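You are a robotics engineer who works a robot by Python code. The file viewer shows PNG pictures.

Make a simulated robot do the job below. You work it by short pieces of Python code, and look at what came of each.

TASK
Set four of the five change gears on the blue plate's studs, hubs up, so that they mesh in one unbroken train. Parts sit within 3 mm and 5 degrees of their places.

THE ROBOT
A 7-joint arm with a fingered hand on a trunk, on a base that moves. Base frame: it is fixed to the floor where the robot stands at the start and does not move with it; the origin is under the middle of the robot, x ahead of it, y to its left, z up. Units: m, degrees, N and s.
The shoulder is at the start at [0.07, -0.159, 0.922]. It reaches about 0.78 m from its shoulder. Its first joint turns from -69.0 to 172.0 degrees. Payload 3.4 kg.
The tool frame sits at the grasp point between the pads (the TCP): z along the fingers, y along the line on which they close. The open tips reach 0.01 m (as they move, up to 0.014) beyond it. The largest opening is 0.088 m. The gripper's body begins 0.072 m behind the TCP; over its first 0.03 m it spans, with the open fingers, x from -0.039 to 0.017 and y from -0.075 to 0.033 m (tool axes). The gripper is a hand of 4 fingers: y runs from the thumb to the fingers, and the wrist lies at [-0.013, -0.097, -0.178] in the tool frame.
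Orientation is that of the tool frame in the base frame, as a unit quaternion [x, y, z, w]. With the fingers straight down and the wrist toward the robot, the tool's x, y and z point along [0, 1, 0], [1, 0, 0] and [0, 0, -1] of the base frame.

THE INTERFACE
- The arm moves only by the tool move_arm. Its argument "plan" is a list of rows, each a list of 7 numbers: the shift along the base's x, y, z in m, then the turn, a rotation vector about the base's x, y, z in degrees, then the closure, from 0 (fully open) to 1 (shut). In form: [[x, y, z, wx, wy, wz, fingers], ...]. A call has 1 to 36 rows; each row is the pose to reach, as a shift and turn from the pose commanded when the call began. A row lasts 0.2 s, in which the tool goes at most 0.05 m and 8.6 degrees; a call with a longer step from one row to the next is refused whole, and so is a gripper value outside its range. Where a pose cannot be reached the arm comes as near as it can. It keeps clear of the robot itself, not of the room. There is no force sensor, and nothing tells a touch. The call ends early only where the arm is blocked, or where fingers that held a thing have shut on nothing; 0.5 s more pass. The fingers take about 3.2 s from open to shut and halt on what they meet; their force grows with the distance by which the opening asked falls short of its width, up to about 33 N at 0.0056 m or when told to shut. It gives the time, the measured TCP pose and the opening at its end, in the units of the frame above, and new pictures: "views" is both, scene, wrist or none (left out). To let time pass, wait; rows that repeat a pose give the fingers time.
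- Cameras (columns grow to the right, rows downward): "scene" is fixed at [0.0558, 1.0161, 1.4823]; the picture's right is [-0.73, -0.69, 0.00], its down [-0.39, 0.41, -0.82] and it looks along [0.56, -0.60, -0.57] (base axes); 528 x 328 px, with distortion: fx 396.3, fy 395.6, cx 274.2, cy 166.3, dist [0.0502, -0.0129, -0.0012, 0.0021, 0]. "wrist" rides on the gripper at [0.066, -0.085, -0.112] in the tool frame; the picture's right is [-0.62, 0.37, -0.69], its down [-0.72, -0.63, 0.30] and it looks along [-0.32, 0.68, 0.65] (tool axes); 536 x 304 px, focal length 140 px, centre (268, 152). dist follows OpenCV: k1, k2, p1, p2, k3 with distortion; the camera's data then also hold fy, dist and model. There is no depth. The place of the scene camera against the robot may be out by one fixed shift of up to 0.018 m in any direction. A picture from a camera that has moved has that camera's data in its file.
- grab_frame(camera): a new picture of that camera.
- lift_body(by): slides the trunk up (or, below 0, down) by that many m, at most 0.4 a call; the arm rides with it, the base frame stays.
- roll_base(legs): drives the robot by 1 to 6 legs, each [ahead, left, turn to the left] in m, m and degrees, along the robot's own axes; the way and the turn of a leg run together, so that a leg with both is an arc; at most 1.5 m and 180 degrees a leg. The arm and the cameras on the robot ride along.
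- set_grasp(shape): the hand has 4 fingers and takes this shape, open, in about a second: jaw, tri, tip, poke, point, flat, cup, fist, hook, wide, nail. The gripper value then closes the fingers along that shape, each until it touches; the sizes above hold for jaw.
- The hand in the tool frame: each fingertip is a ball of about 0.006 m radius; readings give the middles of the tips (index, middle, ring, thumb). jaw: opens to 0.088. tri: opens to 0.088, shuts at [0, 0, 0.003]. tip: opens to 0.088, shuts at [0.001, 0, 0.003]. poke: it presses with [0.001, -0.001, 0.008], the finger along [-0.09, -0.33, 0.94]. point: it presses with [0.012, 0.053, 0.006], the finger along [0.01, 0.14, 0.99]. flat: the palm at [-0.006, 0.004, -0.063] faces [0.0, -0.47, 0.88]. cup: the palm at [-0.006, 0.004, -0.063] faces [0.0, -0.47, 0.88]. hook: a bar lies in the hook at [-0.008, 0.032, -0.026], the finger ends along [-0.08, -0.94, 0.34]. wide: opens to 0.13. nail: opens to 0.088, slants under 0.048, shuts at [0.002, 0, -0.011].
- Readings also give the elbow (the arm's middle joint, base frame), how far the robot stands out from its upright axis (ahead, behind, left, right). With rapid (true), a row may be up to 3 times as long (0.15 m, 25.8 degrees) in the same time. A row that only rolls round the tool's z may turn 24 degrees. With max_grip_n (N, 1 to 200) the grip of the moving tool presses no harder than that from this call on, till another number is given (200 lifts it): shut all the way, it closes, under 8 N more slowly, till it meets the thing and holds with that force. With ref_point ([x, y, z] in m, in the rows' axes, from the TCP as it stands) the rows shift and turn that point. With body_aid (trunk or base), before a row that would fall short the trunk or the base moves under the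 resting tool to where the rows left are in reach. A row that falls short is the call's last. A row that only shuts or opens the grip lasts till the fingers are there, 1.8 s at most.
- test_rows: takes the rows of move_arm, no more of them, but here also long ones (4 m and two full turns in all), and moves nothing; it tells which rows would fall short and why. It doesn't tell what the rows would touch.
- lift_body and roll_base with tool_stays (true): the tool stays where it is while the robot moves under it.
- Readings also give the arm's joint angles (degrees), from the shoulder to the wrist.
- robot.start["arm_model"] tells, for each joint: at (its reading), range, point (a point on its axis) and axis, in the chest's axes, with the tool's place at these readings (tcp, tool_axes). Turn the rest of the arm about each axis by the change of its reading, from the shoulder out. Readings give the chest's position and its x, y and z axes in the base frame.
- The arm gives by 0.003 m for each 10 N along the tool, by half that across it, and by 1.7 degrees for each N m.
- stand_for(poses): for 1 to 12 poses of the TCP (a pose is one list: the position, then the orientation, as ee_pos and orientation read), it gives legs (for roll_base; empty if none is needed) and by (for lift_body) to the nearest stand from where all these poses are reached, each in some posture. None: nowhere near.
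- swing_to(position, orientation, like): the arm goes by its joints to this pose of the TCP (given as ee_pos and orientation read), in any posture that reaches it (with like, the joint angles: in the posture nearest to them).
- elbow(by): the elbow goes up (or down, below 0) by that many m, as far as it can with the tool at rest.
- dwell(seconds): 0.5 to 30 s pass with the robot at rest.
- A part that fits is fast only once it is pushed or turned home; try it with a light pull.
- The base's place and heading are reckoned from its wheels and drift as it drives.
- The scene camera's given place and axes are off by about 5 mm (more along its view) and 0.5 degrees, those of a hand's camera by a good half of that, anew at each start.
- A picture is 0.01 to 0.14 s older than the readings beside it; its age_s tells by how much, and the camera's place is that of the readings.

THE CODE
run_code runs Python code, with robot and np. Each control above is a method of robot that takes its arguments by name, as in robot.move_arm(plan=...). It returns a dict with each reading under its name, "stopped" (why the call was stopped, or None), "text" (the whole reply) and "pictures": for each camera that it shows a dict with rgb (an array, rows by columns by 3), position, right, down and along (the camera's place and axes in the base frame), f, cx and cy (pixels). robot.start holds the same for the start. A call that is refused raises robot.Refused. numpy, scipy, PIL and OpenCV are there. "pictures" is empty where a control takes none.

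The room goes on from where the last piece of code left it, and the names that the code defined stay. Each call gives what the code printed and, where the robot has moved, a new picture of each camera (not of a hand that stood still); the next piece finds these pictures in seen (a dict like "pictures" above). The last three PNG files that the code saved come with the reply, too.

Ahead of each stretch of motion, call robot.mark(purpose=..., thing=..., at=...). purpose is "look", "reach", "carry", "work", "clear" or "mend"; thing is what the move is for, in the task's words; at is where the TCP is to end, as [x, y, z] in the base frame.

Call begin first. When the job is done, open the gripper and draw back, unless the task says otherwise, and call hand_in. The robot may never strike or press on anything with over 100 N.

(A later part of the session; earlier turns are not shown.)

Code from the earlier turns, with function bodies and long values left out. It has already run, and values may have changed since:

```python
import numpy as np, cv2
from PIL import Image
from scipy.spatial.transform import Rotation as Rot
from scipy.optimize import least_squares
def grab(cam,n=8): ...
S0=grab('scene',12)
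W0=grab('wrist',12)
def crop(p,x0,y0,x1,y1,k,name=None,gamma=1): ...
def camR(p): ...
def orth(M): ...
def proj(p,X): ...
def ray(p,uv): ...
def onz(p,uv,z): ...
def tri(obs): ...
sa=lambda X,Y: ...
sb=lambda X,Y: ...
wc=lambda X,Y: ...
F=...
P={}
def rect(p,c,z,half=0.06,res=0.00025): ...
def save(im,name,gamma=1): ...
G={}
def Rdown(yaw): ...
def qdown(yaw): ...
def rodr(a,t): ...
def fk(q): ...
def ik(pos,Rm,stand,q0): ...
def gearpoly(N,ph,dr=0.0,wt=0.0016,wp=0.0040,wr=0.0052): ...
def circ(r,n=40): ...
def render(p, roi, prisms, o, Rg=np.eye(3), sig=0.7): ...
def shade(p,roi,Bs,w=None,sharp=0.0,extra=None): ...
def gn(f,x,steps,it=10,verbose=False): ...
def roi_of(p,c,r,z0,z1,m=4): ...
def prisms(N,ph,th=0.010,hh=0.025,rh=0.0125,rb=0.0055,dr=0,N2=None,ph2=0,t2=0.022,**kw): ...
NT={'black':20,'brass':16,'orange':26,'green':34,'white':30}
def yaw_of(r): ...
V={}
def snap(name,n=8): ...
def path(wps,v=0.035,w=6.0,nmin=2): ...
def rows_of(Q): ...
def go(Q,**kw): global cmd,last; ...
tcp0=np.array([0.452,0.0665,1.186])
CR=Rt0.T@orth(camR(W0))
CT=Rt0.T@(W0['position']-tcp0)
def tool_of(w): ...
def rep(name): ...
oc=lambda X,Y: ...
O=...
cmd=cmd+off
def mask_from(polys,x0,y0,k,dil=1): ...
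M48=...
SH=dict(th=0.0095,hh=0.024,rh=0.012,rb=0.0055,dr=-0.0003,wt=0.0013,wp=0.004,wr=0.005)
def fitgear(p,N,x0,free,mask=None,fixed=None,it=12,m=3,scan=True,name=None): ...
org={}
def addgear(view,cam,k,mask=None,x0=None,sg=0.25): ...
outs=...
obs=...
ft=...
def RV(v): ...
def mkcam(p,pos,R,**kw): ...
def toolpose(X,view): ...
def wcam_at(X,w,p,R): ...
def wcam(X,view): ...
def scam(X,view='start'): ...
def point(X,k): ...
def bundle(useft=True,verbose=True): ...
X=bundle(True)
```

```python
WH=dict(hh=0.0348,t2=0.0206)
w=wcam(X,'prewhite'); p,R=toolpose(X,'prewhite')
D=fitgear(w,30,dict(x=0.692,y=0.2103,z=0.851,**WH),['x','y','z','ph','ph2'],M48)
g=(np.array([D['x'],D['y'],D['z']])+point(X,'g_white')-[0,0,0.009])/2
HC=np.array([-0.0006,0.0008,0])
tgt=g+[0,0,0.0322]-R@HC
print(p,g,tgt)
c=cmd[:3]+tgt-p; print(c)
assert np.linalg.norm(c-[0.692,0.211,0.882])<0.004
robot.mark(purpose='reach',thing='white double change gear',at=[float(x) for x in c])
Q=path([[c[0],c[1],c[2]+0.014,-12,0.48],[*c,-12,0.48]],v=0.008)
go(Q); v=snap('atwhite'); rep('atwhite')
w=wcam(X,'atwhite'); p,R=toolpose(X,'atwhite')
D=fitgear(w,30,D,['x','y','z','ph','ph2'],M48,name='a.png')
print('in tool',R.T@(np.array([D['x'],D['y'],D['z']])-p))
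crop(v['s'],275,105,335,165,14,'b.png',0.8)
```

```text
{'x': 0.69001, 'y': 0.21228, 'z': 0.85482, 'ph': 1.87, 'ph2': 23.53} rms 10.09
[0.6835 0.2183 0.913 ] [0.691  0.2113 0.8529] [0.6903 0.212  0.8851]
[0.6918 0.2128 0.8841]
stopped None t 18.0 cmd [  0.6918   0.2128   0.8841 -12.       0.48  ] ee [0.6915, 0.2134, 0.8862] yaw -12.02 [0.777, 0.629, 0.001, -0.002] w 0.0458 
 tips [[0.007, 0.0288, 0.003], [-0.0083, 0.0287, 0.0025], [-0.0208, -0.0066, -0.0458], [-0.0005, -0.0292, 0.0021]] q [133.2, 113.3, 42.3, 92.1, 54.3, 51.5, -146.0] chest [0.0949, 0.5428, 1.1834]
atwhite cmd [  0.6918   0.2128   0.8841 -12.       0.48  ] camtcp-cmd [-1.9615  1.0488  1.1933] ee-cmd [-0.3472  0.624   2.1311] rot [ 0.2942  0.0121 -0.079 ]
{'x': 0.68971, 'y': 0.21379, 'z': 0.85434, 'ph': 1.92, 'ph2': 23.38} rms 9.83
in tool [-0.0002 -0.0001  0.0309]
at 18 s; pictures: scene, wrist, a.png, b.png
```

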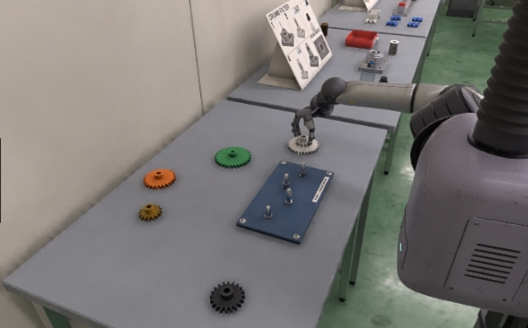

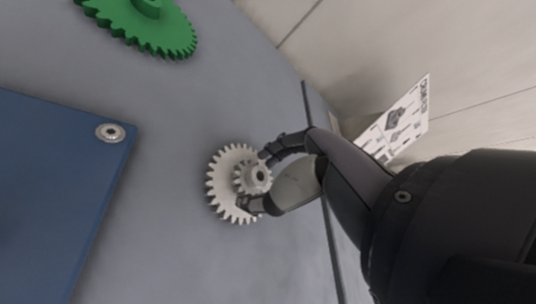

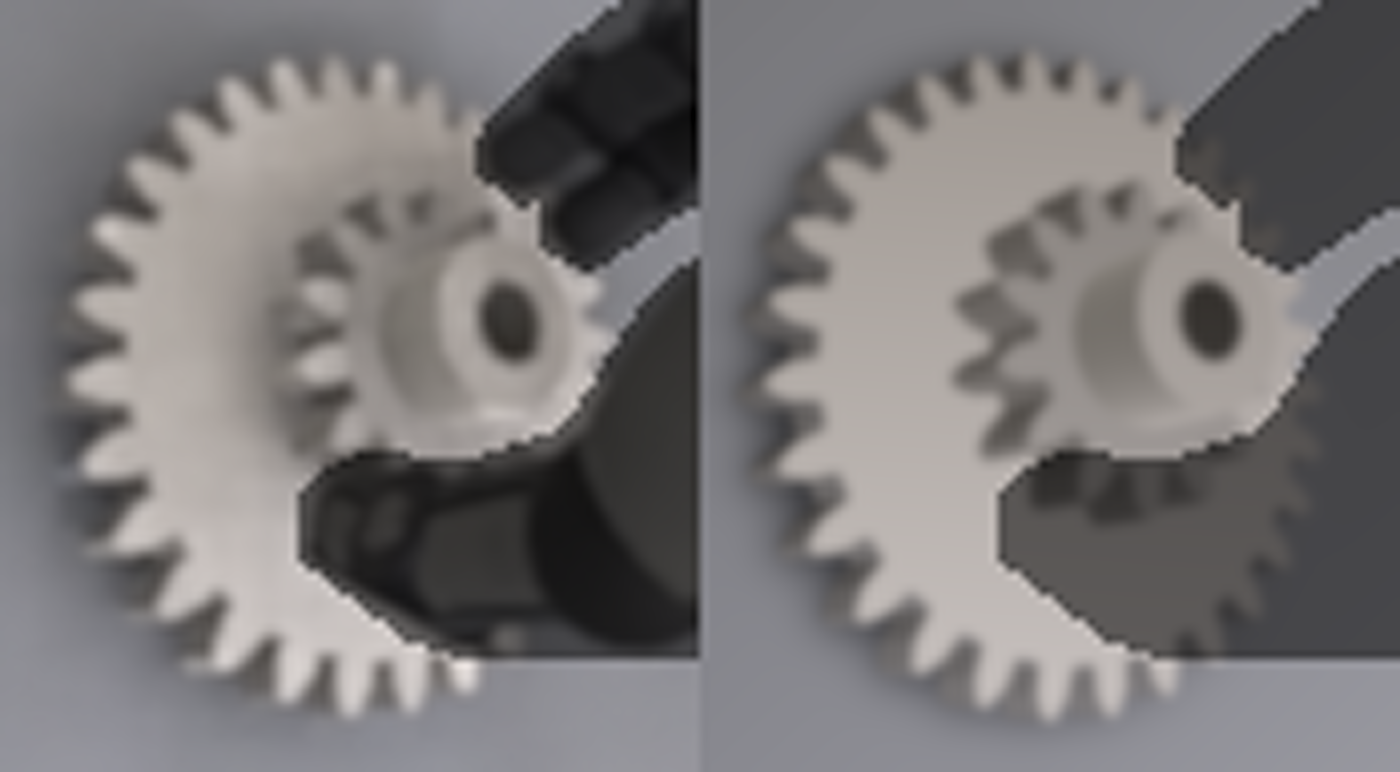

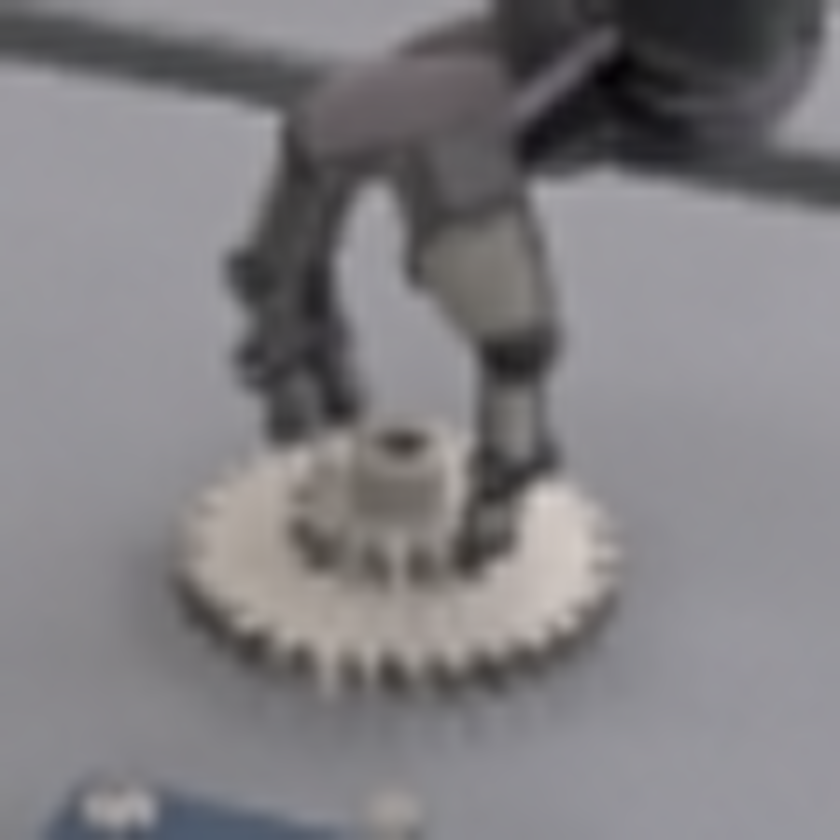

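```python
addgear('atwhite','w','white',M48,dict(x=0.6888,y=0.2187))
def fitscrew(view,k,cam=None,mask=None,add=True):
    p=cam or wcam(X,view); c=point(X,k); roi=roi_of(p,c,0.008,c[2],c[2],m=2)
    wm=None if mask is None else mask[roi[1]:roi[3],roi[0]:roi[2]]
    def f(x):
        pr=[(circ(x[2]),0,0),(circ(0.0052),0,0.0015),(circ(0.0022),0.002,0.002)]
        return shade(p,roi,render(p,roi,pr,np.r_[x[:2],c[2]],sig=0.7),wm)[0]
    x,e=gn(f,[c[0],c[1],0.008],[2e-4]*3,15); print(view,k,(x[:2]-c[:2])*1000,x[2],round(e,1))
    uv=proj(p,np.r_[x[:2],c[2]])
    if add:
        obs[:]=[o for o in obs if o[:3]!=(view,'w',k)]; obs.append((view,'w',k,uv,0.25))
    return uv
for v_,k in [('atwhite','scr_fr'),('prewhite','scr_fr'),('over','scr_fl'),('over','scr_nl')]: fitscrew(v_,k)
ft+=[('atwhite','s',0,(275+292/14,105+418/14)),('atwhite','s',1,(275+335/14,105+400/14)),('atwhite','s',3,(275+490/14,105+522/14))]
X=bundle()
p,R=toolpose(X,'atwhite'); print('top face centre in tool',R.T@(point(X,'g_white')-p))
for vw in ('atwhite','prewhite','over'):
    g=point(X,'g_white'); D=fitgear(wcam(X,vw),30,dict(x=g[0],y=g[1],z=g[2]-0.009,**WH),['x','y','dr','ph','ph2','hh','t2','wt','wp','wr','rh','rb'],M48)
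g=point(X,'g_green'); D=fitgear(wcam(X,'prewhite'),33,dict(x=g[0],y=g[1],z=g[2]-0.009),['x','y','dr','ph','hh','th','wt','wp','wr','rh','rb'],name='a.png')
```

```text
atwhite w white {'x': 0.68903, 'y': 0.21928, 'z': 0.852, 'ph': 2.14} rms 9.91
atwhite scr_fr [-0.113   1.8884] 0.0073456901516900566 8.8
prewhite scr_fr [0.4126 0.1154] 0.007356534538126819 8.0
over scr_fl [-0.051  -0.0418] 0.00786062850495868 5.6
over scr_nl [0.0655 0.0905] 0.007178885899777921 11.8
  res over w baseD [-0.5278  0.0009]
  ft stand s 3 [-1.2533 -0.9093]
cost 17.908441234726478 116
mount [-5.4   1.55 -2.07 -0.27  0.1   0.11] +- [0.84 1.12 1.66 0.15 0.1  0.15]
scene [ 6.11 -3.51 -0.25  0.1  -0.08 -0.25] +- [2.54 1.68 2.8  0.12 0.15 0.14]
drift [-1.63  1.46 -0.45] +- [2.08 2.93 0.2 ]
wi [-0.03  0.19] +- [0.27 0.8 ]
ftz [0.47] +- [1.41]
z [860.08 862.5  865.86 877.65 891.36 903.02] +- [1.85 1.81 1.89 1.91 1.9  1.82]
v_atwhite [ 0.28 -0.97 -0.1  -0.01 -0.    0.  ] +- [0.52 0.66 0.54 0.08 0.08 0.08]
v_stand [ 0.2  -0.21  0.15  0.   -0.02 -0.01] +- [0.68 0.67 0.67 0.07 0.08 0.07]
v_over [-0.83  0.43 -0.23 -0.01  0.02 -0.01] +- [0.6  0.59 0.53 0.07 0.08 0.07]
v_start [-0.01  0.01 -0.09  0.01 -0.   -0.  ] +- [0.7  0.7  0.64 0.08 0.08 0.08]
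v_prewhite [ 0.16  0.61  0.27  0.01 -0.01  0.02] +- [0.52 0.63 0.54 0.08 0.08 0.08]
g_black [450.58 726.44] +- [1.43 0.99]
g_brass [764.51 692.26] +- [1.9  1.19]
g_orange [863.79 600.18] +- [2.13 1.27]
g_green [799.38 397.05] +- [1.39 1.1 ]
g_white [691.8  210.89] +- [1.1  1.13]
A [544.09 517.29] +- [1.22 0.8 ]
B [542.17 447.78] +- [1.15 0.84]
C [586.22 407.37] +- [1.18 0.89]
D [588.95 337.87] +- [1.17 1.04]
scr_fl [577.18 568.06] +- [1.34 0.86]
scr_fr [666.66 328.27] +- [1.1  0.92]
scr_nr [543.46 282.74] +- [1.36 1.39]
scr_nl [454.68 521.94] +- [1.23 0.83]
[np.float64(69.54), np.float64(59.78), np.float64(69.55)]
top face centre in tool [-0.0017  0.002   0.0251]
{'x': 0.69165, 'y': 0.21079, 'z': np.float64(0.85108), 'dr': 0.00047, 'ph': 1.84, 'ph2': 24.13, 'hh': 0.03512, 't2': 0.02101, 'wt': 0.00279, 'wp': 0.00573, 'wr': 0.00633, 'rh': 0.0127, 'rb': 0.0056} rms 9.27
{'x': 0.69158, 'y': 0.21084, 'z': np.float64(0.85108), 'dr': 0.00041, 'ph': 1.89, 'ph2': 23.58, 'hh': 0.03522, 't2': 0.02123, 'wt': 0.00262, 'wp': 0.00589, 'wr': 0.0064, 'rh': 0.0124, 'rb': 0.00531} rms 9.69
{'x': 0.69219, 'y': 0.21061, 'z': np.float64(0.85108), 'dr': -2e-05, 'ph': 1.76, 'ph2': -1.53, 'hh': 0.0351, 't2': 0.02116, 'wt': 0.00212, 'wp': 0.00565, 'wr': 0.00671, 'rh': 0.01232, 'rb': 0.00526} rms 8.2
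{'x': 0.79868, 'y': 0.3969, 'z': np.float64(0.85108), 'dr': -0.00029, 'ph': 4.29, 'hh': 0.02331, 'th': 0.00899, 'wt': 0.00162, 'wp': 0.00482, 'wr': 0.00588, 'rh': 0.01295, 'rb': 0.00557} rms 5.63
at 18 s; pictures: a.png
```

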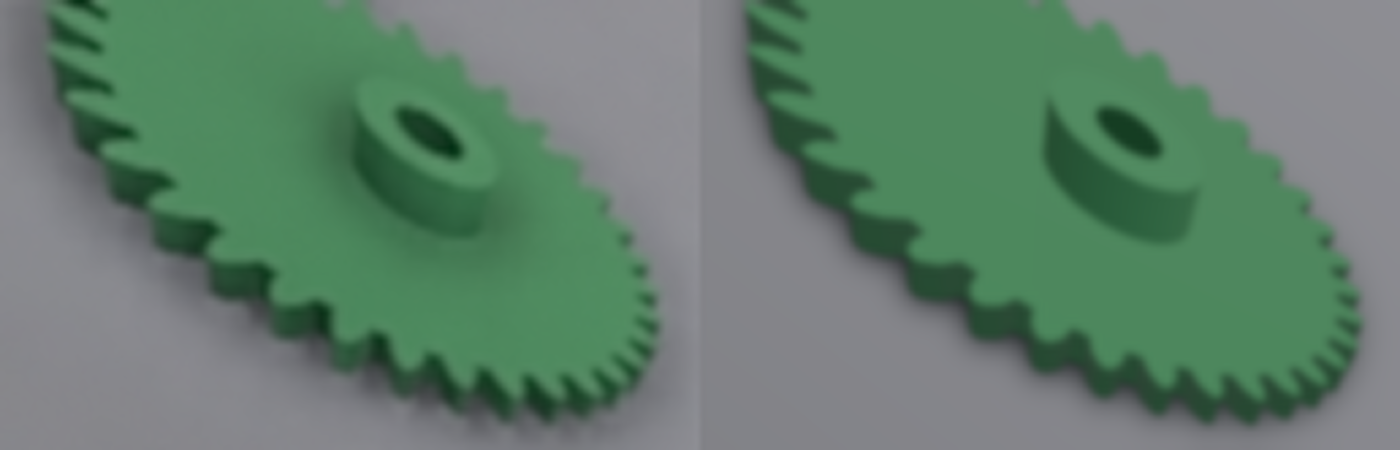

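```python
SH.update(th=0.009,hh=0.0232,rh=0.0123,rb=0.0054,dr=-0.0002,wt=0.0017,wp=0.0048,wr=0.0059)
WH=dict(hh=0.0351,t2=0.0211,dr=0.0004,wt=0.0026,wp=0.0057,wr=0.0064)
c=cmd[:3]+R@np.array([-0.0010,0.0010,0.0028])
Q=np.array([[*(cmd[:3]+0.7*(c-cmd[:3])),-12,0.52],[*c,-12,0.58],[*c,-12,1.0],[*c,-12,1.0]])
go(Q,max_grip_n=15); v=snap('gripwhite'); rep('gripwhite')
crop(v['w'],180,110,330,250,9,'a.png',0.7)
crop(v['s'],275,105,335,165,14,'b.png',0.8)
```

```text
stopped None t 20.5 cmd [  0.6926   0.2116   0.8813 -12.       1.    ] ee [0.6913, 0.2114, 0.8818] yaw -12.02 [0.777, 0.629, 0.001, -0.002] w 0.0172 
 tips [[0.0074, 0.0128, 0.003], [-0.0067, 0.0147, 0.0035], [-0.0205, -0.0056, -0.0517], [0.0, -0.0129, 0.0021]] q [133.3, 113.2, 41.6, 91.5, 54.4, 50.7, -146.0] chest [0.0949, 0.5428, 1.1834]
gripwhite cmd [  0.6926   0.2116   0.8813 -12.       1.    ] camtcp-cmd [-1.378  -0.3444  0.1524] ee-cmd [-1.3154 -0.2029  0.5371] rot [ 0.2418 -0.135   0.0348]
at 20 s; pictures: scene, wrist, a.png, b.png
```

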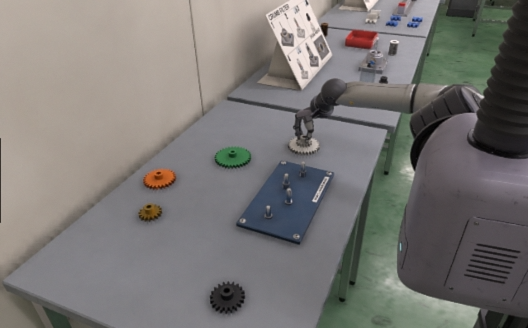

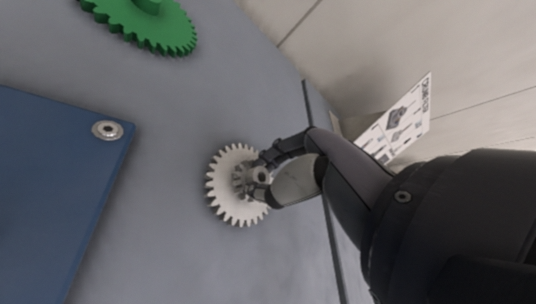

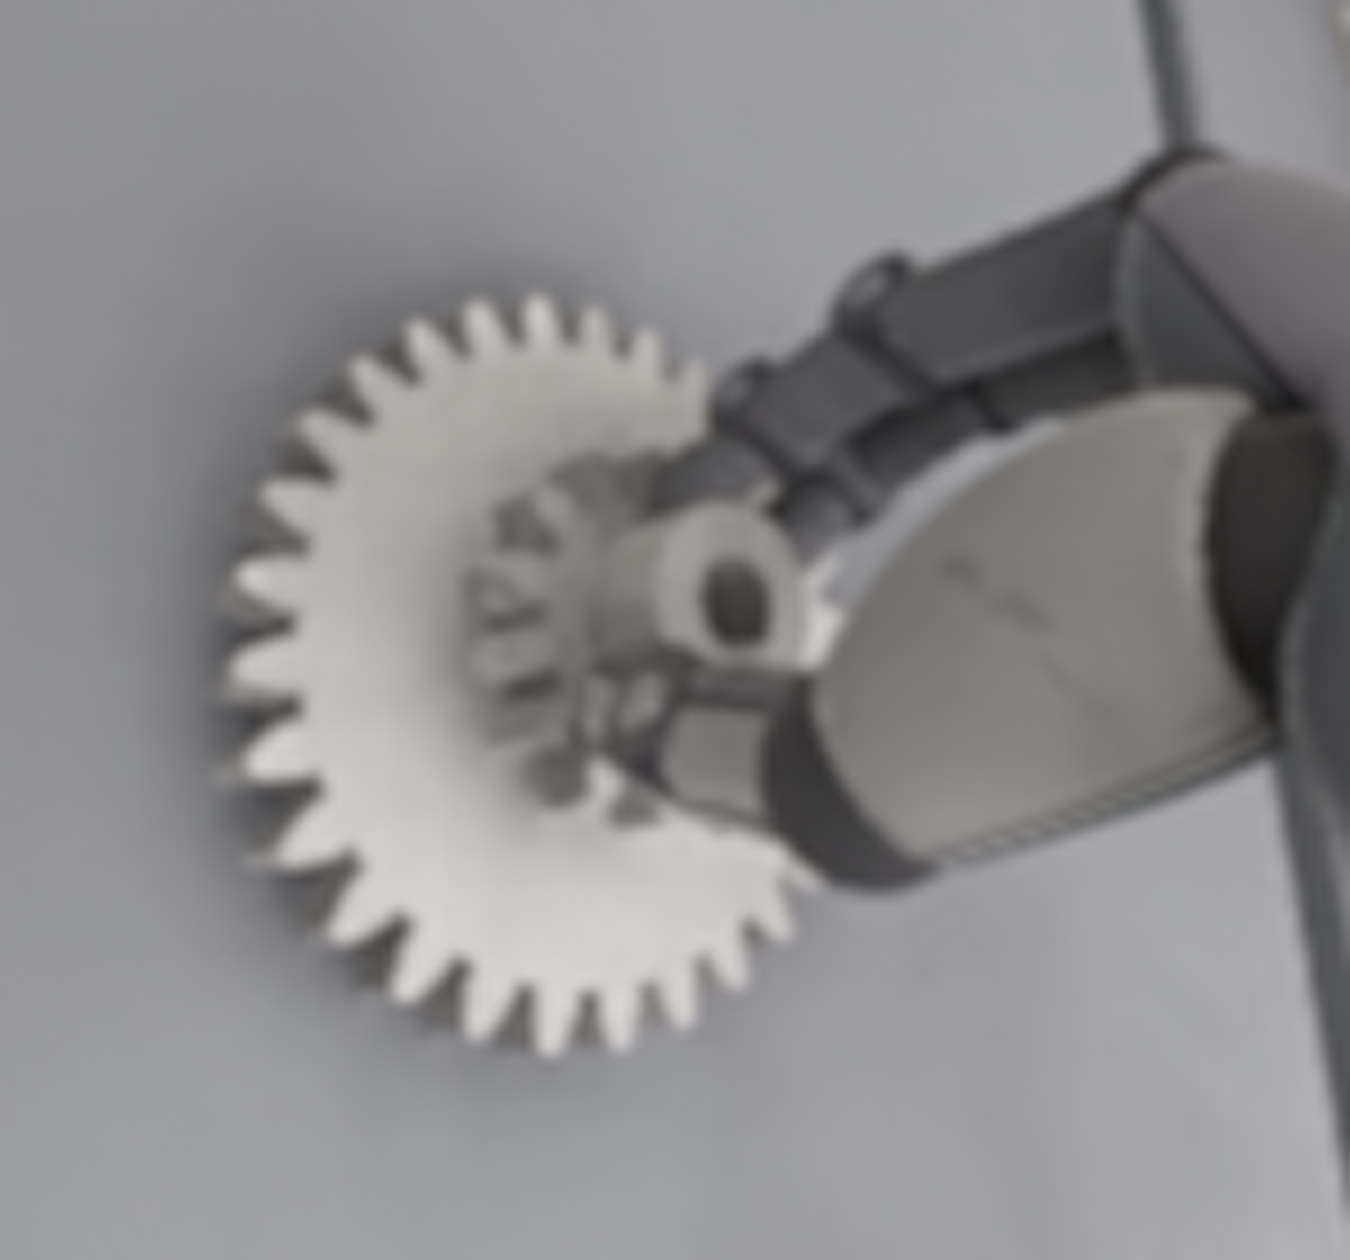

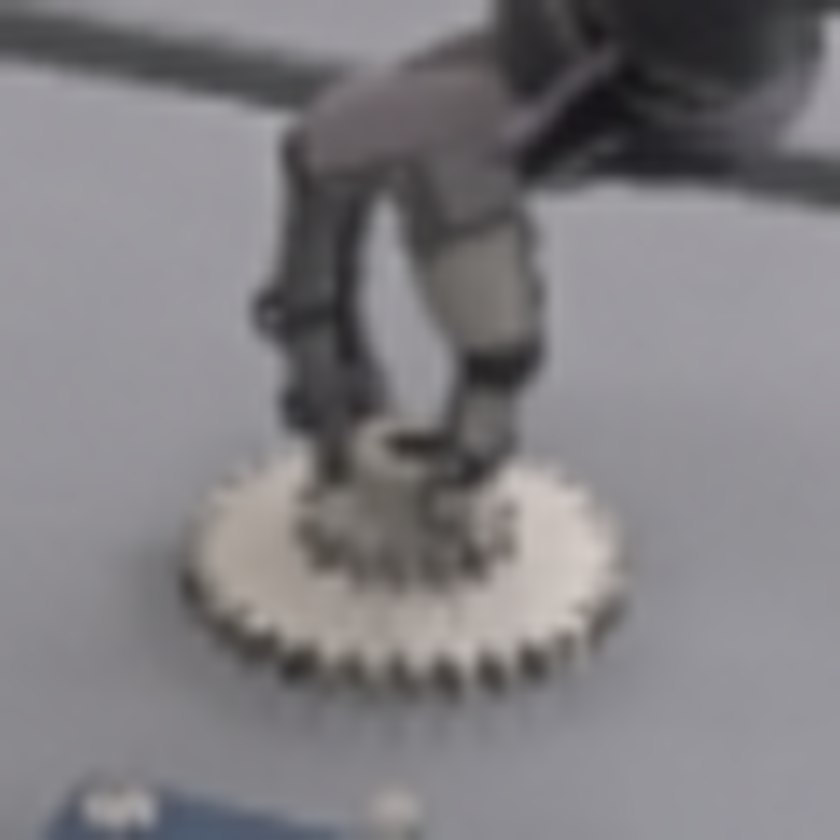

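```python
MG=mask_from([[(560,740),(575,680),(640,650),(720,665),(810,660),(840,590),(800,560),(750,505),(690,505),(645,520),(650,470),(705,430),(715,385),(830,320),(880,250),(1200,140),(1350,180),(1350,900),(850,900),(770,840),(660,800),(600,765)]],180,110,9)
def ingrip(view,N,D0,name=None,mask=None,free=('x','y','z','rx','ry','ph'),scan=True):
    # fit in a frame that rides with the tool: x = tool y, y = tool x, z up, origin TCP
    w=wcam_at(X,V[view]['w'],np.zeros(3),Rdown(0))
    return fitgear(w,N,D0,list(free)+(['ph2'] if N==30 else []),MG if mask is None else mask,name=name,scan=scan,it=20)
Ia=ingrip('atwhite',30,dict(x=0.002,y=-0.0017,z=-0.034,**WH),mask=M48)
Ig=ingrip('gripwhite',30,dict(x=0.001,y=-0.001,z=-0.031,**WH))
B=point(X,'tipB'); print(B)
robot.mark(purpose='carry',thing='white double change gear to its stud',at=[float(B[0]),float(B[1]),0.897])
Q=path([[cmd[0]-0.002,cmd[1]+0.002,0.915,-12,1],[0.665,0.26,0.962,-2,1],[0.575,0.40,0.965,30,1],[B[0],B[1],0.948,40,1]],v=0.025,w=5)
t=robot.test_rows(plan=rows_of(np.r_[Q,[[B[0],B[1],0.895,40,1]]]))['text']; print(len(Q),t)
if t.startswith('every') and abs(Ig['rx'])<4 and abs(Ig['ry'])<4:
    go(Q); v=snap('hovB'); rep('hovB')
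    Ih=ingrip('hovB',30,Ig,'a.png')
    crop(v['w'],130,90,330,304,6,'b.png',0.7)
    crop(v['s'],250,140,330,220,12,'c.png',0.8)
```

```text
{'x': 0.00194, 'y': -0.00173, 'z': -0.03391, 'rx': -0.22, 'ry': -0.36, 'ph': 2.06, 'ph2': 10.61} rms 9.32
{'x': -0.00015, 'y': -0.00183, 'z': -0.03063, 'rx': 0.01, 'ry': -0.1, 'ph': 1.51, 'ph2': 6.46} rms 9.61
[0.5422 0.4478 0.903 ]
18 every row is in reach
fingertips at the last pose, as now bent (base frame): [[0.547, 0.461, 0.893], [0.558, 0.451, 0.893], [0.551, 0.427, 0.948], [0.531, 0.438, 0.894]]
stopped None t 24.6 cmd [ 0.5422  0.4478  0.948  40.      1.    ] ee [0.5419, 0.4485, 0.95] yaw 39.84 [0.424, 0.906, 0.003, -0.001] w 0.017 
 tips [[0.0078, 0.0131, 0.0027], [-0.0067, 0.0147, 0.0035], [-0.0213, -0.0039, -0.0554], [0.0005, -0.0143, 0.0022]] q [125.6, 120.7, 50.6, 138.2, 65.8, 61.3, -168.3] chest [0.0946, 0.5432, 1.1834]
hovB cmd [ 0.5422  0.4478  0.948  40.      1.    ] camtcp-cmd [-1.076   0.6026  1.061 ] ee-cmd [-0.2662  0.7201  2.    ] rot [ 0.2516 -0.0242 -0.2191]
{'x': -0.00031, 'y': -0.00124, 'z': -0.03054, 'rx': 0.2, 'ry': 0.05, 'ph': 0.77, 'ph2': 3.68} rms 11.14
at 25 s; pictures: scene, wrist, a.png, b.png, c.png
```

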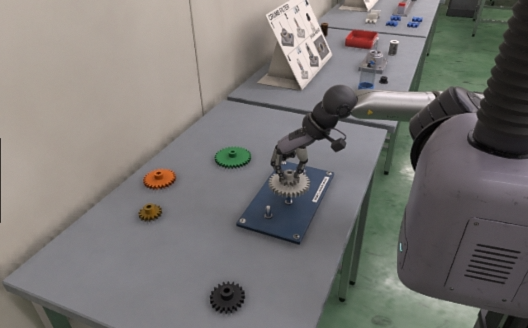

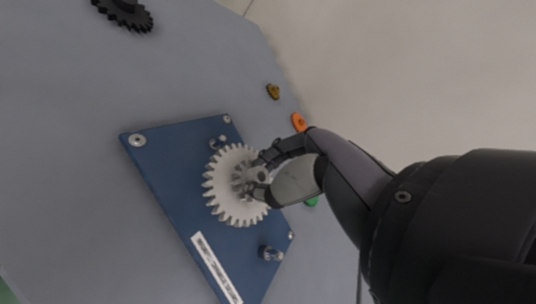

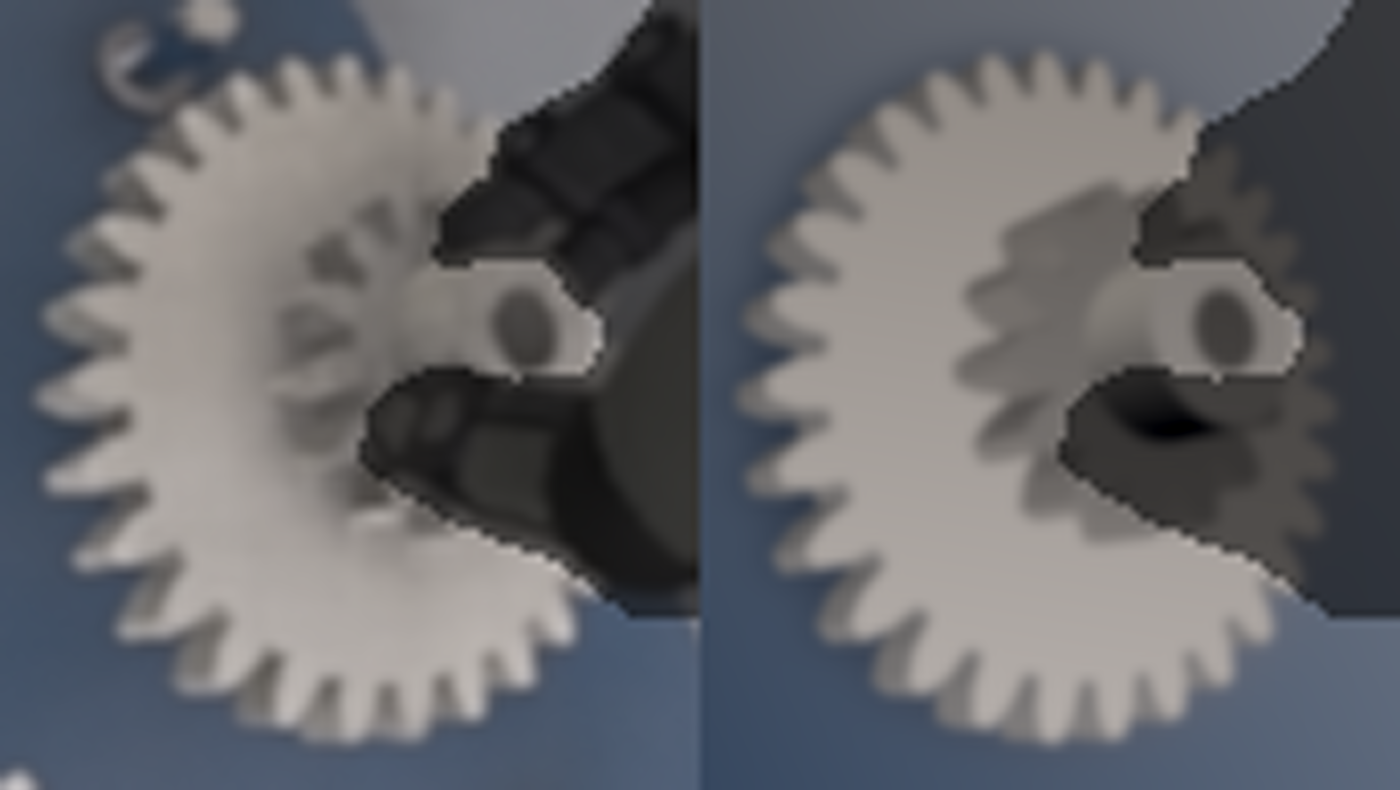

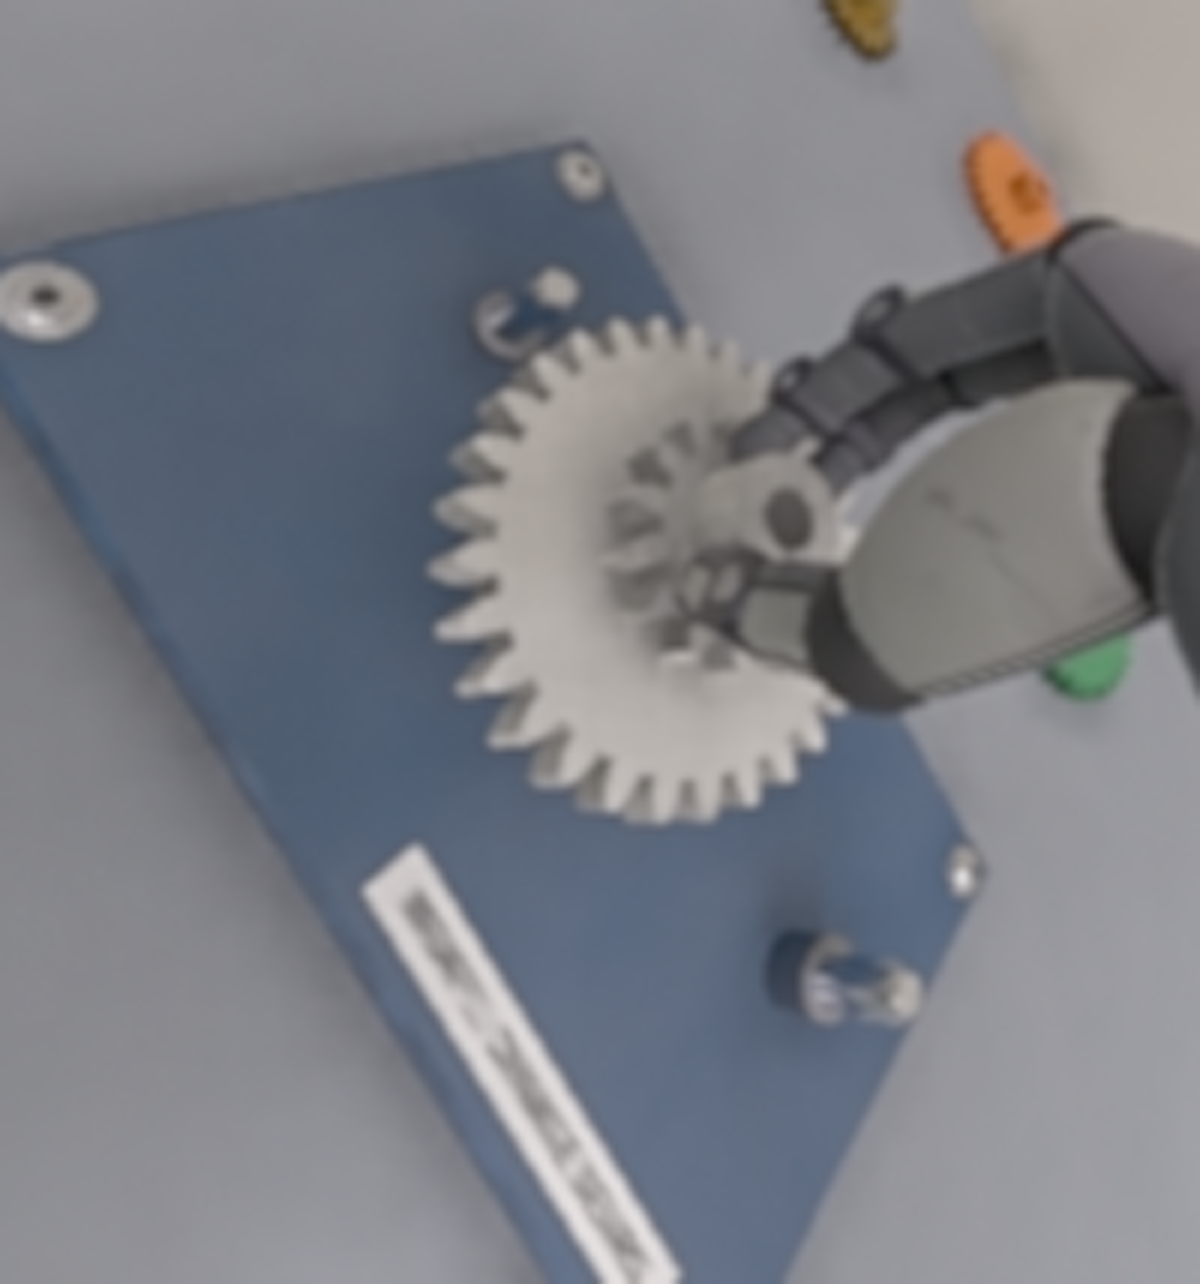

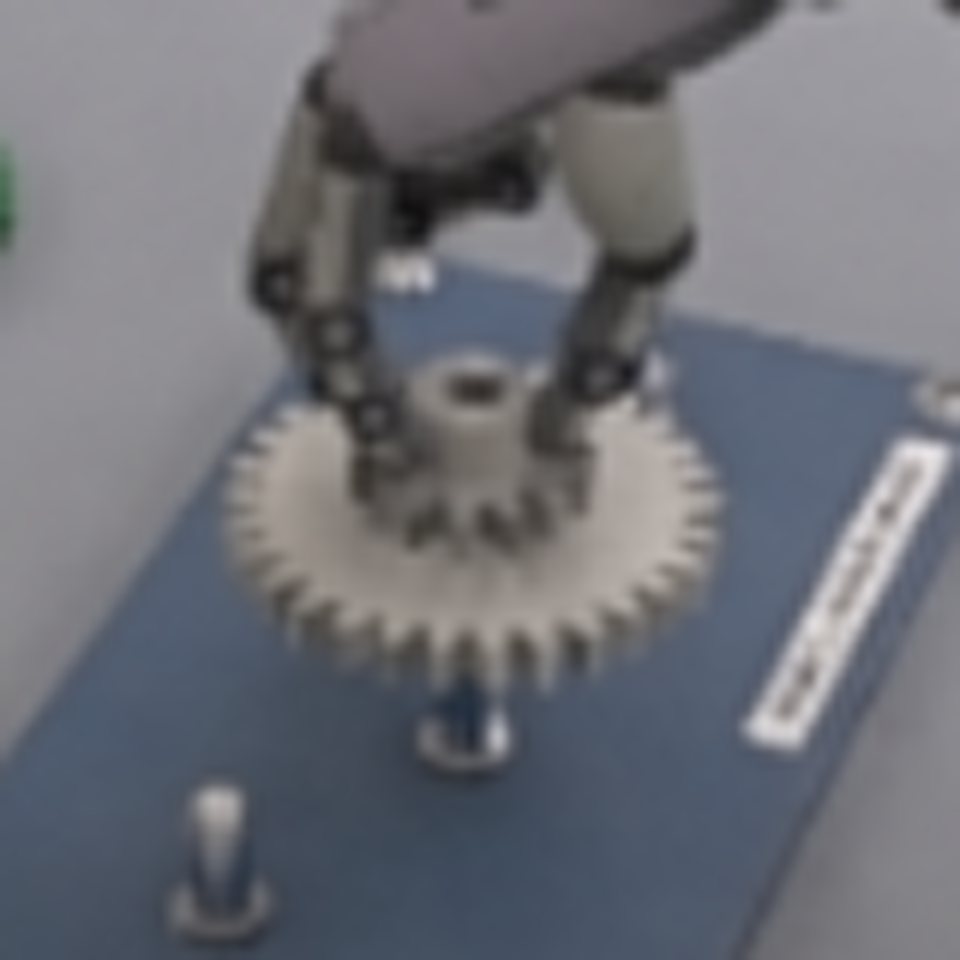

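```python
def addgear2(view,k,mask=None,sg=0.3):
    p=wcam(X,view); g=point(X,'g_'+k); D0=dict(x=g[0],y=g[1],z=g[2]-0.009)
    if k=='white': D0.update(WH)
    print(view,k,end=' '); D=fitgear(p,NT[k],D0,['x','y','ph'],mask)
    obs[:]=[o for o in obs if o[:3]!=(view,'w','g_'+k)]
    obs.append((view,'w','g_'+k,proj(p,[D['x'],D['y'],D['z']+0.009]),sg)); return D
hc=lambda X_,Y_:(130+X_/6,90+Y_/6)
for k in ('scr_nl','scr_fl','scr_fr'): print(fitscrew('hovB',k))
print(hc(46,301),hc(581,175),hc(964,871))
addgear2('hovB','black');addgear2('hovB','brass')
obs+=[('hovB','w','tipA',hc(558,285),0.35),('hovB','w','baseA',hc(512,324),0.4),('hovB','w','tipD',hc(904,996),0.35),('hovB','w','baseD',hc(830,979),0.35)]
X=bundle()
def gear_world(view,I):
    p,R=toolpose(X,view); Rw=R@Rdown(0).T
    o=p+Rw@np.array([I['x'],I['y'],I['z']]); Rg=Rw@RV([I['rx'],I['ry'],0])
    return o,Rg,np.degrees(np.arctan2(Rw[1,0],Rw[0,0]))
o,Rg,yw=gear_world('hovB',Ih); print('gear',o,'axis',Rg[:,2],'stud',point(X,'tipB'),(o-point(X,'tipB'))*1000)
MS=np.ones((328,528)); MS[140:178,270:310]=0; MS[169:177,285:294]=1; MS[178:182,279:285]=0;MS[178:180,294:300]=0; MS[176:180,268:278]=1; MS[176:180,301:312]=1
Ds=fitgear(scam(X,'hovB'),30,dict(x=o[0],y=o[1],z=o[2],sig=0.4,**WH),['x','y','ph','dr'],MS,name='a.png',m=1)
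```

```text
hovB scr_nl [-0.2066 -0.4155] 0.007273367201761905 5.3
[137.5044 140.0326]
hovB scr_fl [0.0032 0.0078] 0.00936790544956552 5.0
[226.7688 118.6894]
hovB scr_fr [0.5092 0.2282] 0.007294403269929946 7.9
[290.6001 234.5746]
(137.66666666666666, 140.16666666666666) (226.83333333333331, 119.16666666666667) (290.66666666666663, 235.16666666666666)
hovB black {'x': 0.45091, 'y': 0.72479, 'z': np.float64(0.85108), 'ph': 8.53} rms 5.18
hovB brass {'x': 0.76454, 'y': 0.69153, 'z': np.float64(0.85108), 'ph': 5.62} rms 3.01
  ft stand s 3 [-1.3564 -0.8232]
cost 20.230397574529952 134
mount [-5.59  1.62 -2.2  -0.21  0.17  0.08] +- [0.72 0.95 1.63 0.13 0.09 0.14]
scene [ 5.49 -3.75  0.9   0.13 -0.03 -0.2 ] +- [2.47 1.65 2.66 0.12 0.13 0.13]
drift [-0.92 -0.03 -0.39] +- [1.97 2.79 0.2 ]
wi [-0.02  0.12] +- [0.26 0.75]
ftz [0.53] +- [1.42]
z [859.56 862.22 865.58 877.46 891.24 902.73] +- [1.74 1.72 1.79 1.8  1.79 1.74]
v_atwhite [ 0.3  -0.96 -0.13 -0.01 -0.   -0.  ] +- [0.51 0.64 0.52 0.08 0.08 0.08]
v_stand [ 0.31 -0.27  0.25 -0.   -0.03  0.  ] +- [0.68 0.67 0.67 0.07 0.08 0.07]
v_hovB [-0.11  0.14 -0.02  0.03  0.01 -0.01] +- [0.49 0.52 0.46 0.07 0.08 0.06]
v_over [-0.95  0.34 -0.11 -0.01  0.03  0.  ] +- [0.46 0.44 0.45 0.07 0.08 0.06]
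v_start [-0.   -0.   -0.14  0.01 -0.   -0.  ] +- [0.7  0.7  0.64 0.08 0.08 0.08]
v_prewhite [ 0.21  0.62  0.15 -0.01  0.    0.01] +- [0.51 0.62 0.51 0.08 0.08 0.07]
g_black [450.58 726.24] +- [1.33 0.91]
g_brass [764.67 692.55] +- [1.74 1.08]
g_orange [863.99 600.48] +- [1.99 1.16]
g_green [799.69 397.35] +- [1.27 0.94]
g_white [692.01 210.66] +- [0.99 0.94]
A [543.96 517.31] +- [1.06 0.65]
B [542.1  447.62] +- [1.01 0.67]
C [586.23 407.19] +- [1.05 0.72]
D [589.11 337.34] +- [1.02 0.79]
scr_fl [577.05 568.24] +- [1.18 0.73]
scr_fr [666.74 328.4 ] +- [0.98 0.74]
scr_nr [543.56 282.39] +- [1.27 1.23]
scr_nl [454.28 521.89] +- [1.03 0.68]
[np.float64(69.72), np.float64(59.85), np.float64(69.91)]
gear [0.5415 0.4475 0.9185] axis [ 0.0027 -0.007   1.    ] stud [0.5421 0.4476 0.9027] [-0.553  -0.1097 15.7746]
{'x': 0.5412, 'y': 0.44882, 'z': np.float64(0.9185), 'ph': 4.87, 'dr': -0.00013} rms 8.97
at 25 s; pictures: a.png
```

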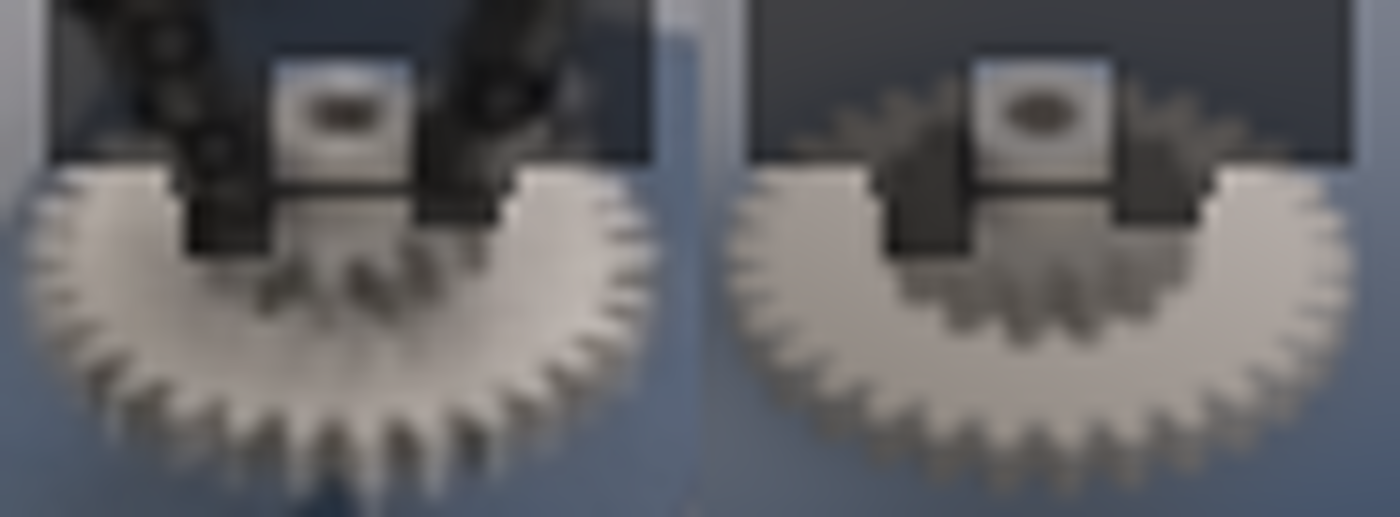

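```python
cB=cmd[:2]+[0.0006,-0.0002]; zseat=cmd[2]-(o[2]-point(X,'baseB')[2]); print(zseat)
go(path([[*cB,0.938,40,1],[*cB,0.922,40,1]],v=0.005)); v=snap('inB'); rep('inB')
I1=ingrip('inB',30,Ih,'a.png')
crop(v['s'],250,140,330,220,12,'c.png',0.8)
```

```text
0.8950777057909939
stopped None t 26.5 cmd [ 0.5428  0.4476  0.922  40.      1.    ] ee [0.542, 0.4477, 0.9239] yaw 39.84 [0.424, 0.906, 0.003, -0.001] w 0.017 
 tips [[0.0078, 0.0131, 0.0027], [-0.0067, 0.0147, 0.0035], [-0.0213, -0.0039, -0.0554], [0.0005, -0.0143, 0.0022]] q [124.3, 120.7, 46.0, 136.4, 62.2, 56.5, -168.5] chest [0.0944, 0.5433, 1.1834]
inB cmd [ 0.5428  0.4476  0.922  40.      1.    ] camtcp-cmd [-0.8143  0.4261  1.2211] ee-cmd [-0.7662  0.1201  1.9   ] rot [ 0.3356 -0.0534 -0.294 ]
{'x': -0.00038, 'y': 8e-05, 'z': -0.03027, 'rx': 2.59, 'ry': 0.31, 'ph': 1.26, 'ph2': 6.98} rms 10.33
at 26 s; pictures: scene, wrist, a.png, c.png
```

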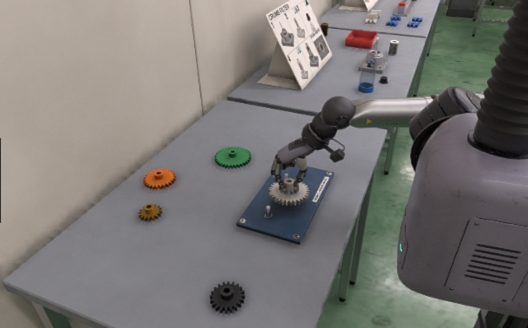

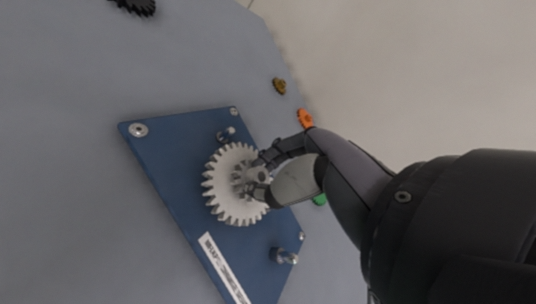

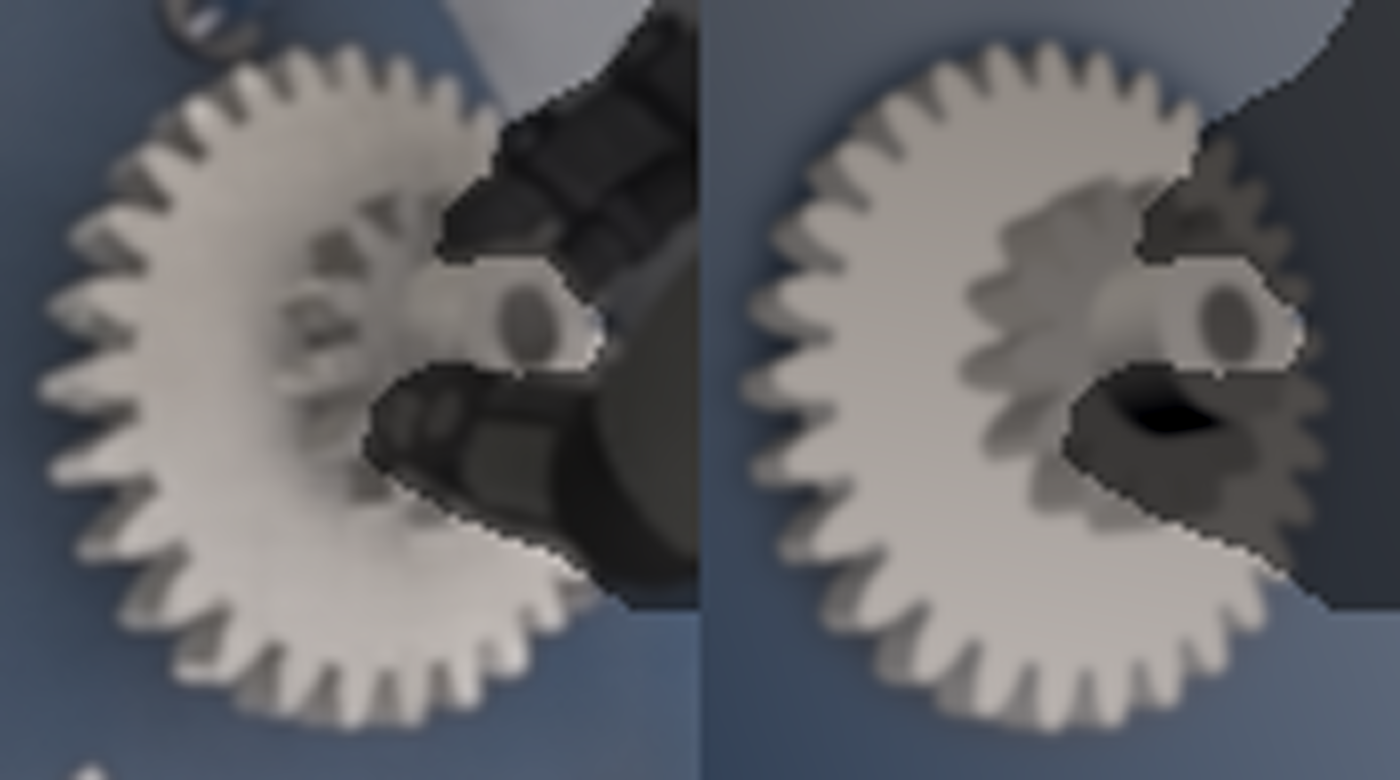

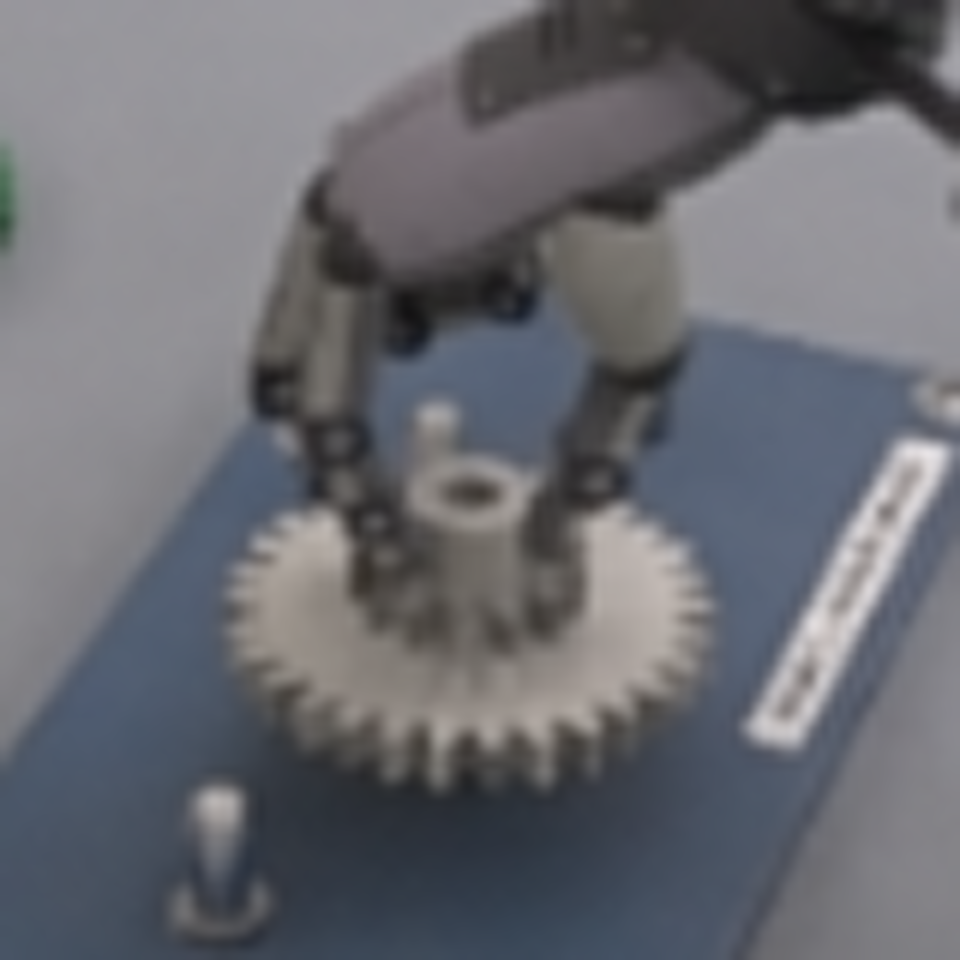

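```python
def localize(view,screws=('scr_nl','scr_fl','scr_fr'),gears=()):
    for k in screws: fitscrew(view,k)
    for k in gears: addgear2(view,k)
    ob=[o for o in obs if o[0]==view and o[1]=='w']
    def f(d):
        c=wcam({**X,'v_'+view:d},view)
        return np.r_[np.concatenate([(proj(c,point(X,k))-uv)/sg for _,_,k,uv,sg in ob]),d/[.7,.7,.7,.06,.06,.06]]
    r=least_squares(f,np.zeros(6),loss='soft_l1',f_scale=1.5); X['v_'+view]=r.x; print('loc',view,r.x,'res',np.round(r.fun[:-6],1))
localize('inB',gears=('brass',))
o,Rg,yw=gear_world('inB',I1); Bt=point(X,'tipB')
print('gear',o,'axis',Rg[:,2],'bottom',(o-Bt)*1000,'at grip',(o+Rg[:,2]*0.028-Bt)*1000, 'tcp',toolpose(X,'inB')[0],toolpose(X,'hovB')[0])
```

```text
inB scr_nl [0.5019 0.6201] 0.0073241139531064385 8.0
inB scr_fl [0.1167 0.2775] 0.007275842019109093 6.4
inB scr_fr [0.4446 0.0281] 0.00696310155464711 7.3
inB brass {'x': 0.76665, 'y': 0.69339, 'z': np.float64(0.85056), 'ph': 5.87} rms 3.03
loc inB [-0.3582 -0.3247 -0.1852 -0.0055  0.0017  0.03  ] res [-0.4  0.5  0.8 -0.2  0.  -0.4 -0.7 -0.1]
gear [0.5413 0.4477 0.8928] axis [ 0.0322 -0.037   0.9988] bottom [-0.8199  0.0524 -9.9602] at grip [ 0.0811 -0.9832 18.0061] tcp [0.5416 0.4477 0.923 ] [0.541  0.4485 0.949 ]
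at 26 s; pictures: none, as the robot has not moved
```

```python
cB=cmd[:2]+[-0.0007,0.0009]
go(path([[*cB,0.917,40,1],[*cB,0.8950,40,1]],v=0.005)); v=snap('seatB'); rep('seatB')
I2=ingrip('seatB',30,I1,'a.png')
localize('seatB',gears=('brass',))
o,Rg,yw=gear_world('seatB',I2); Bb=point(X,'baseB')
print('gear',o,'axis',Rg[:,2],'bottom',(o-Bb)*1000)
crop(v['s'],250,150,330,230,12,'c.png',0.8)
```

```text
stopped None t 28.4 cmd [ 0.5421  0.4485  0.895  40.      1.    ] ee [0.5415, 0.4488, 0.8971] yaw 39.84 [0.424, 0.906, 0.003, -0.001] w 0.0169 
 tips [[0.0073, 0.0124, 0.0033], [-0.0067, 0.0147, 0.0035], [-0.0213, -0.0039, -0.0554], [0.0005, -0.0143, 0.0022]] q [120.9, 118.5, 42.7, 134.7, 58.0, 50.3, -166.0] chest [0.096, 0.542, 1.1813]
seatB cmd [ 0.5421  0.4485  0.895  40.      1.    ] camtcp-cmd [-0.7253  0.9828  3.1154] ee-cmd [-0.5662  0.3201  2.1   ] rot [ 0.3037 -0.1042 -0.124 ]
{'x': -0.00046, 'y': -0.00145, 'z': -0.02983, 'rx': -0.31, 'ry': 0.23, 'ph': 1.13, 'ph2': 5.13} rms 8.68
seatB scr_nl [0.4761 0.5472] 0.0074753043000067715 9.9
seatB scr_fl [0.8193 1.1473] 0.007822249758485476 5.0
seatB scr_fr [-2.1233  0.1406] 0.006033070218516278 8.5
seatB brass {'x': 0.76605, 'y': 0.69377, 'z': np.float64(0.85056), 'ph': 5.93} rms 3.08
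loc seatB [-0.286  -0.3011 -0.1088 -0.0445 -0.0111  0.0464] res [-0.7  0.1 -0.2  1.4  2.3 -2.8 -0.   0.5]
gear [0.5417 0.4479 0.8682] axis [-0.0024  0.0021  1.    ] bottom [-0.4024  0.2744  2.5868]
at 28 s; pictures: scene, wrist, a.png, c.png
```

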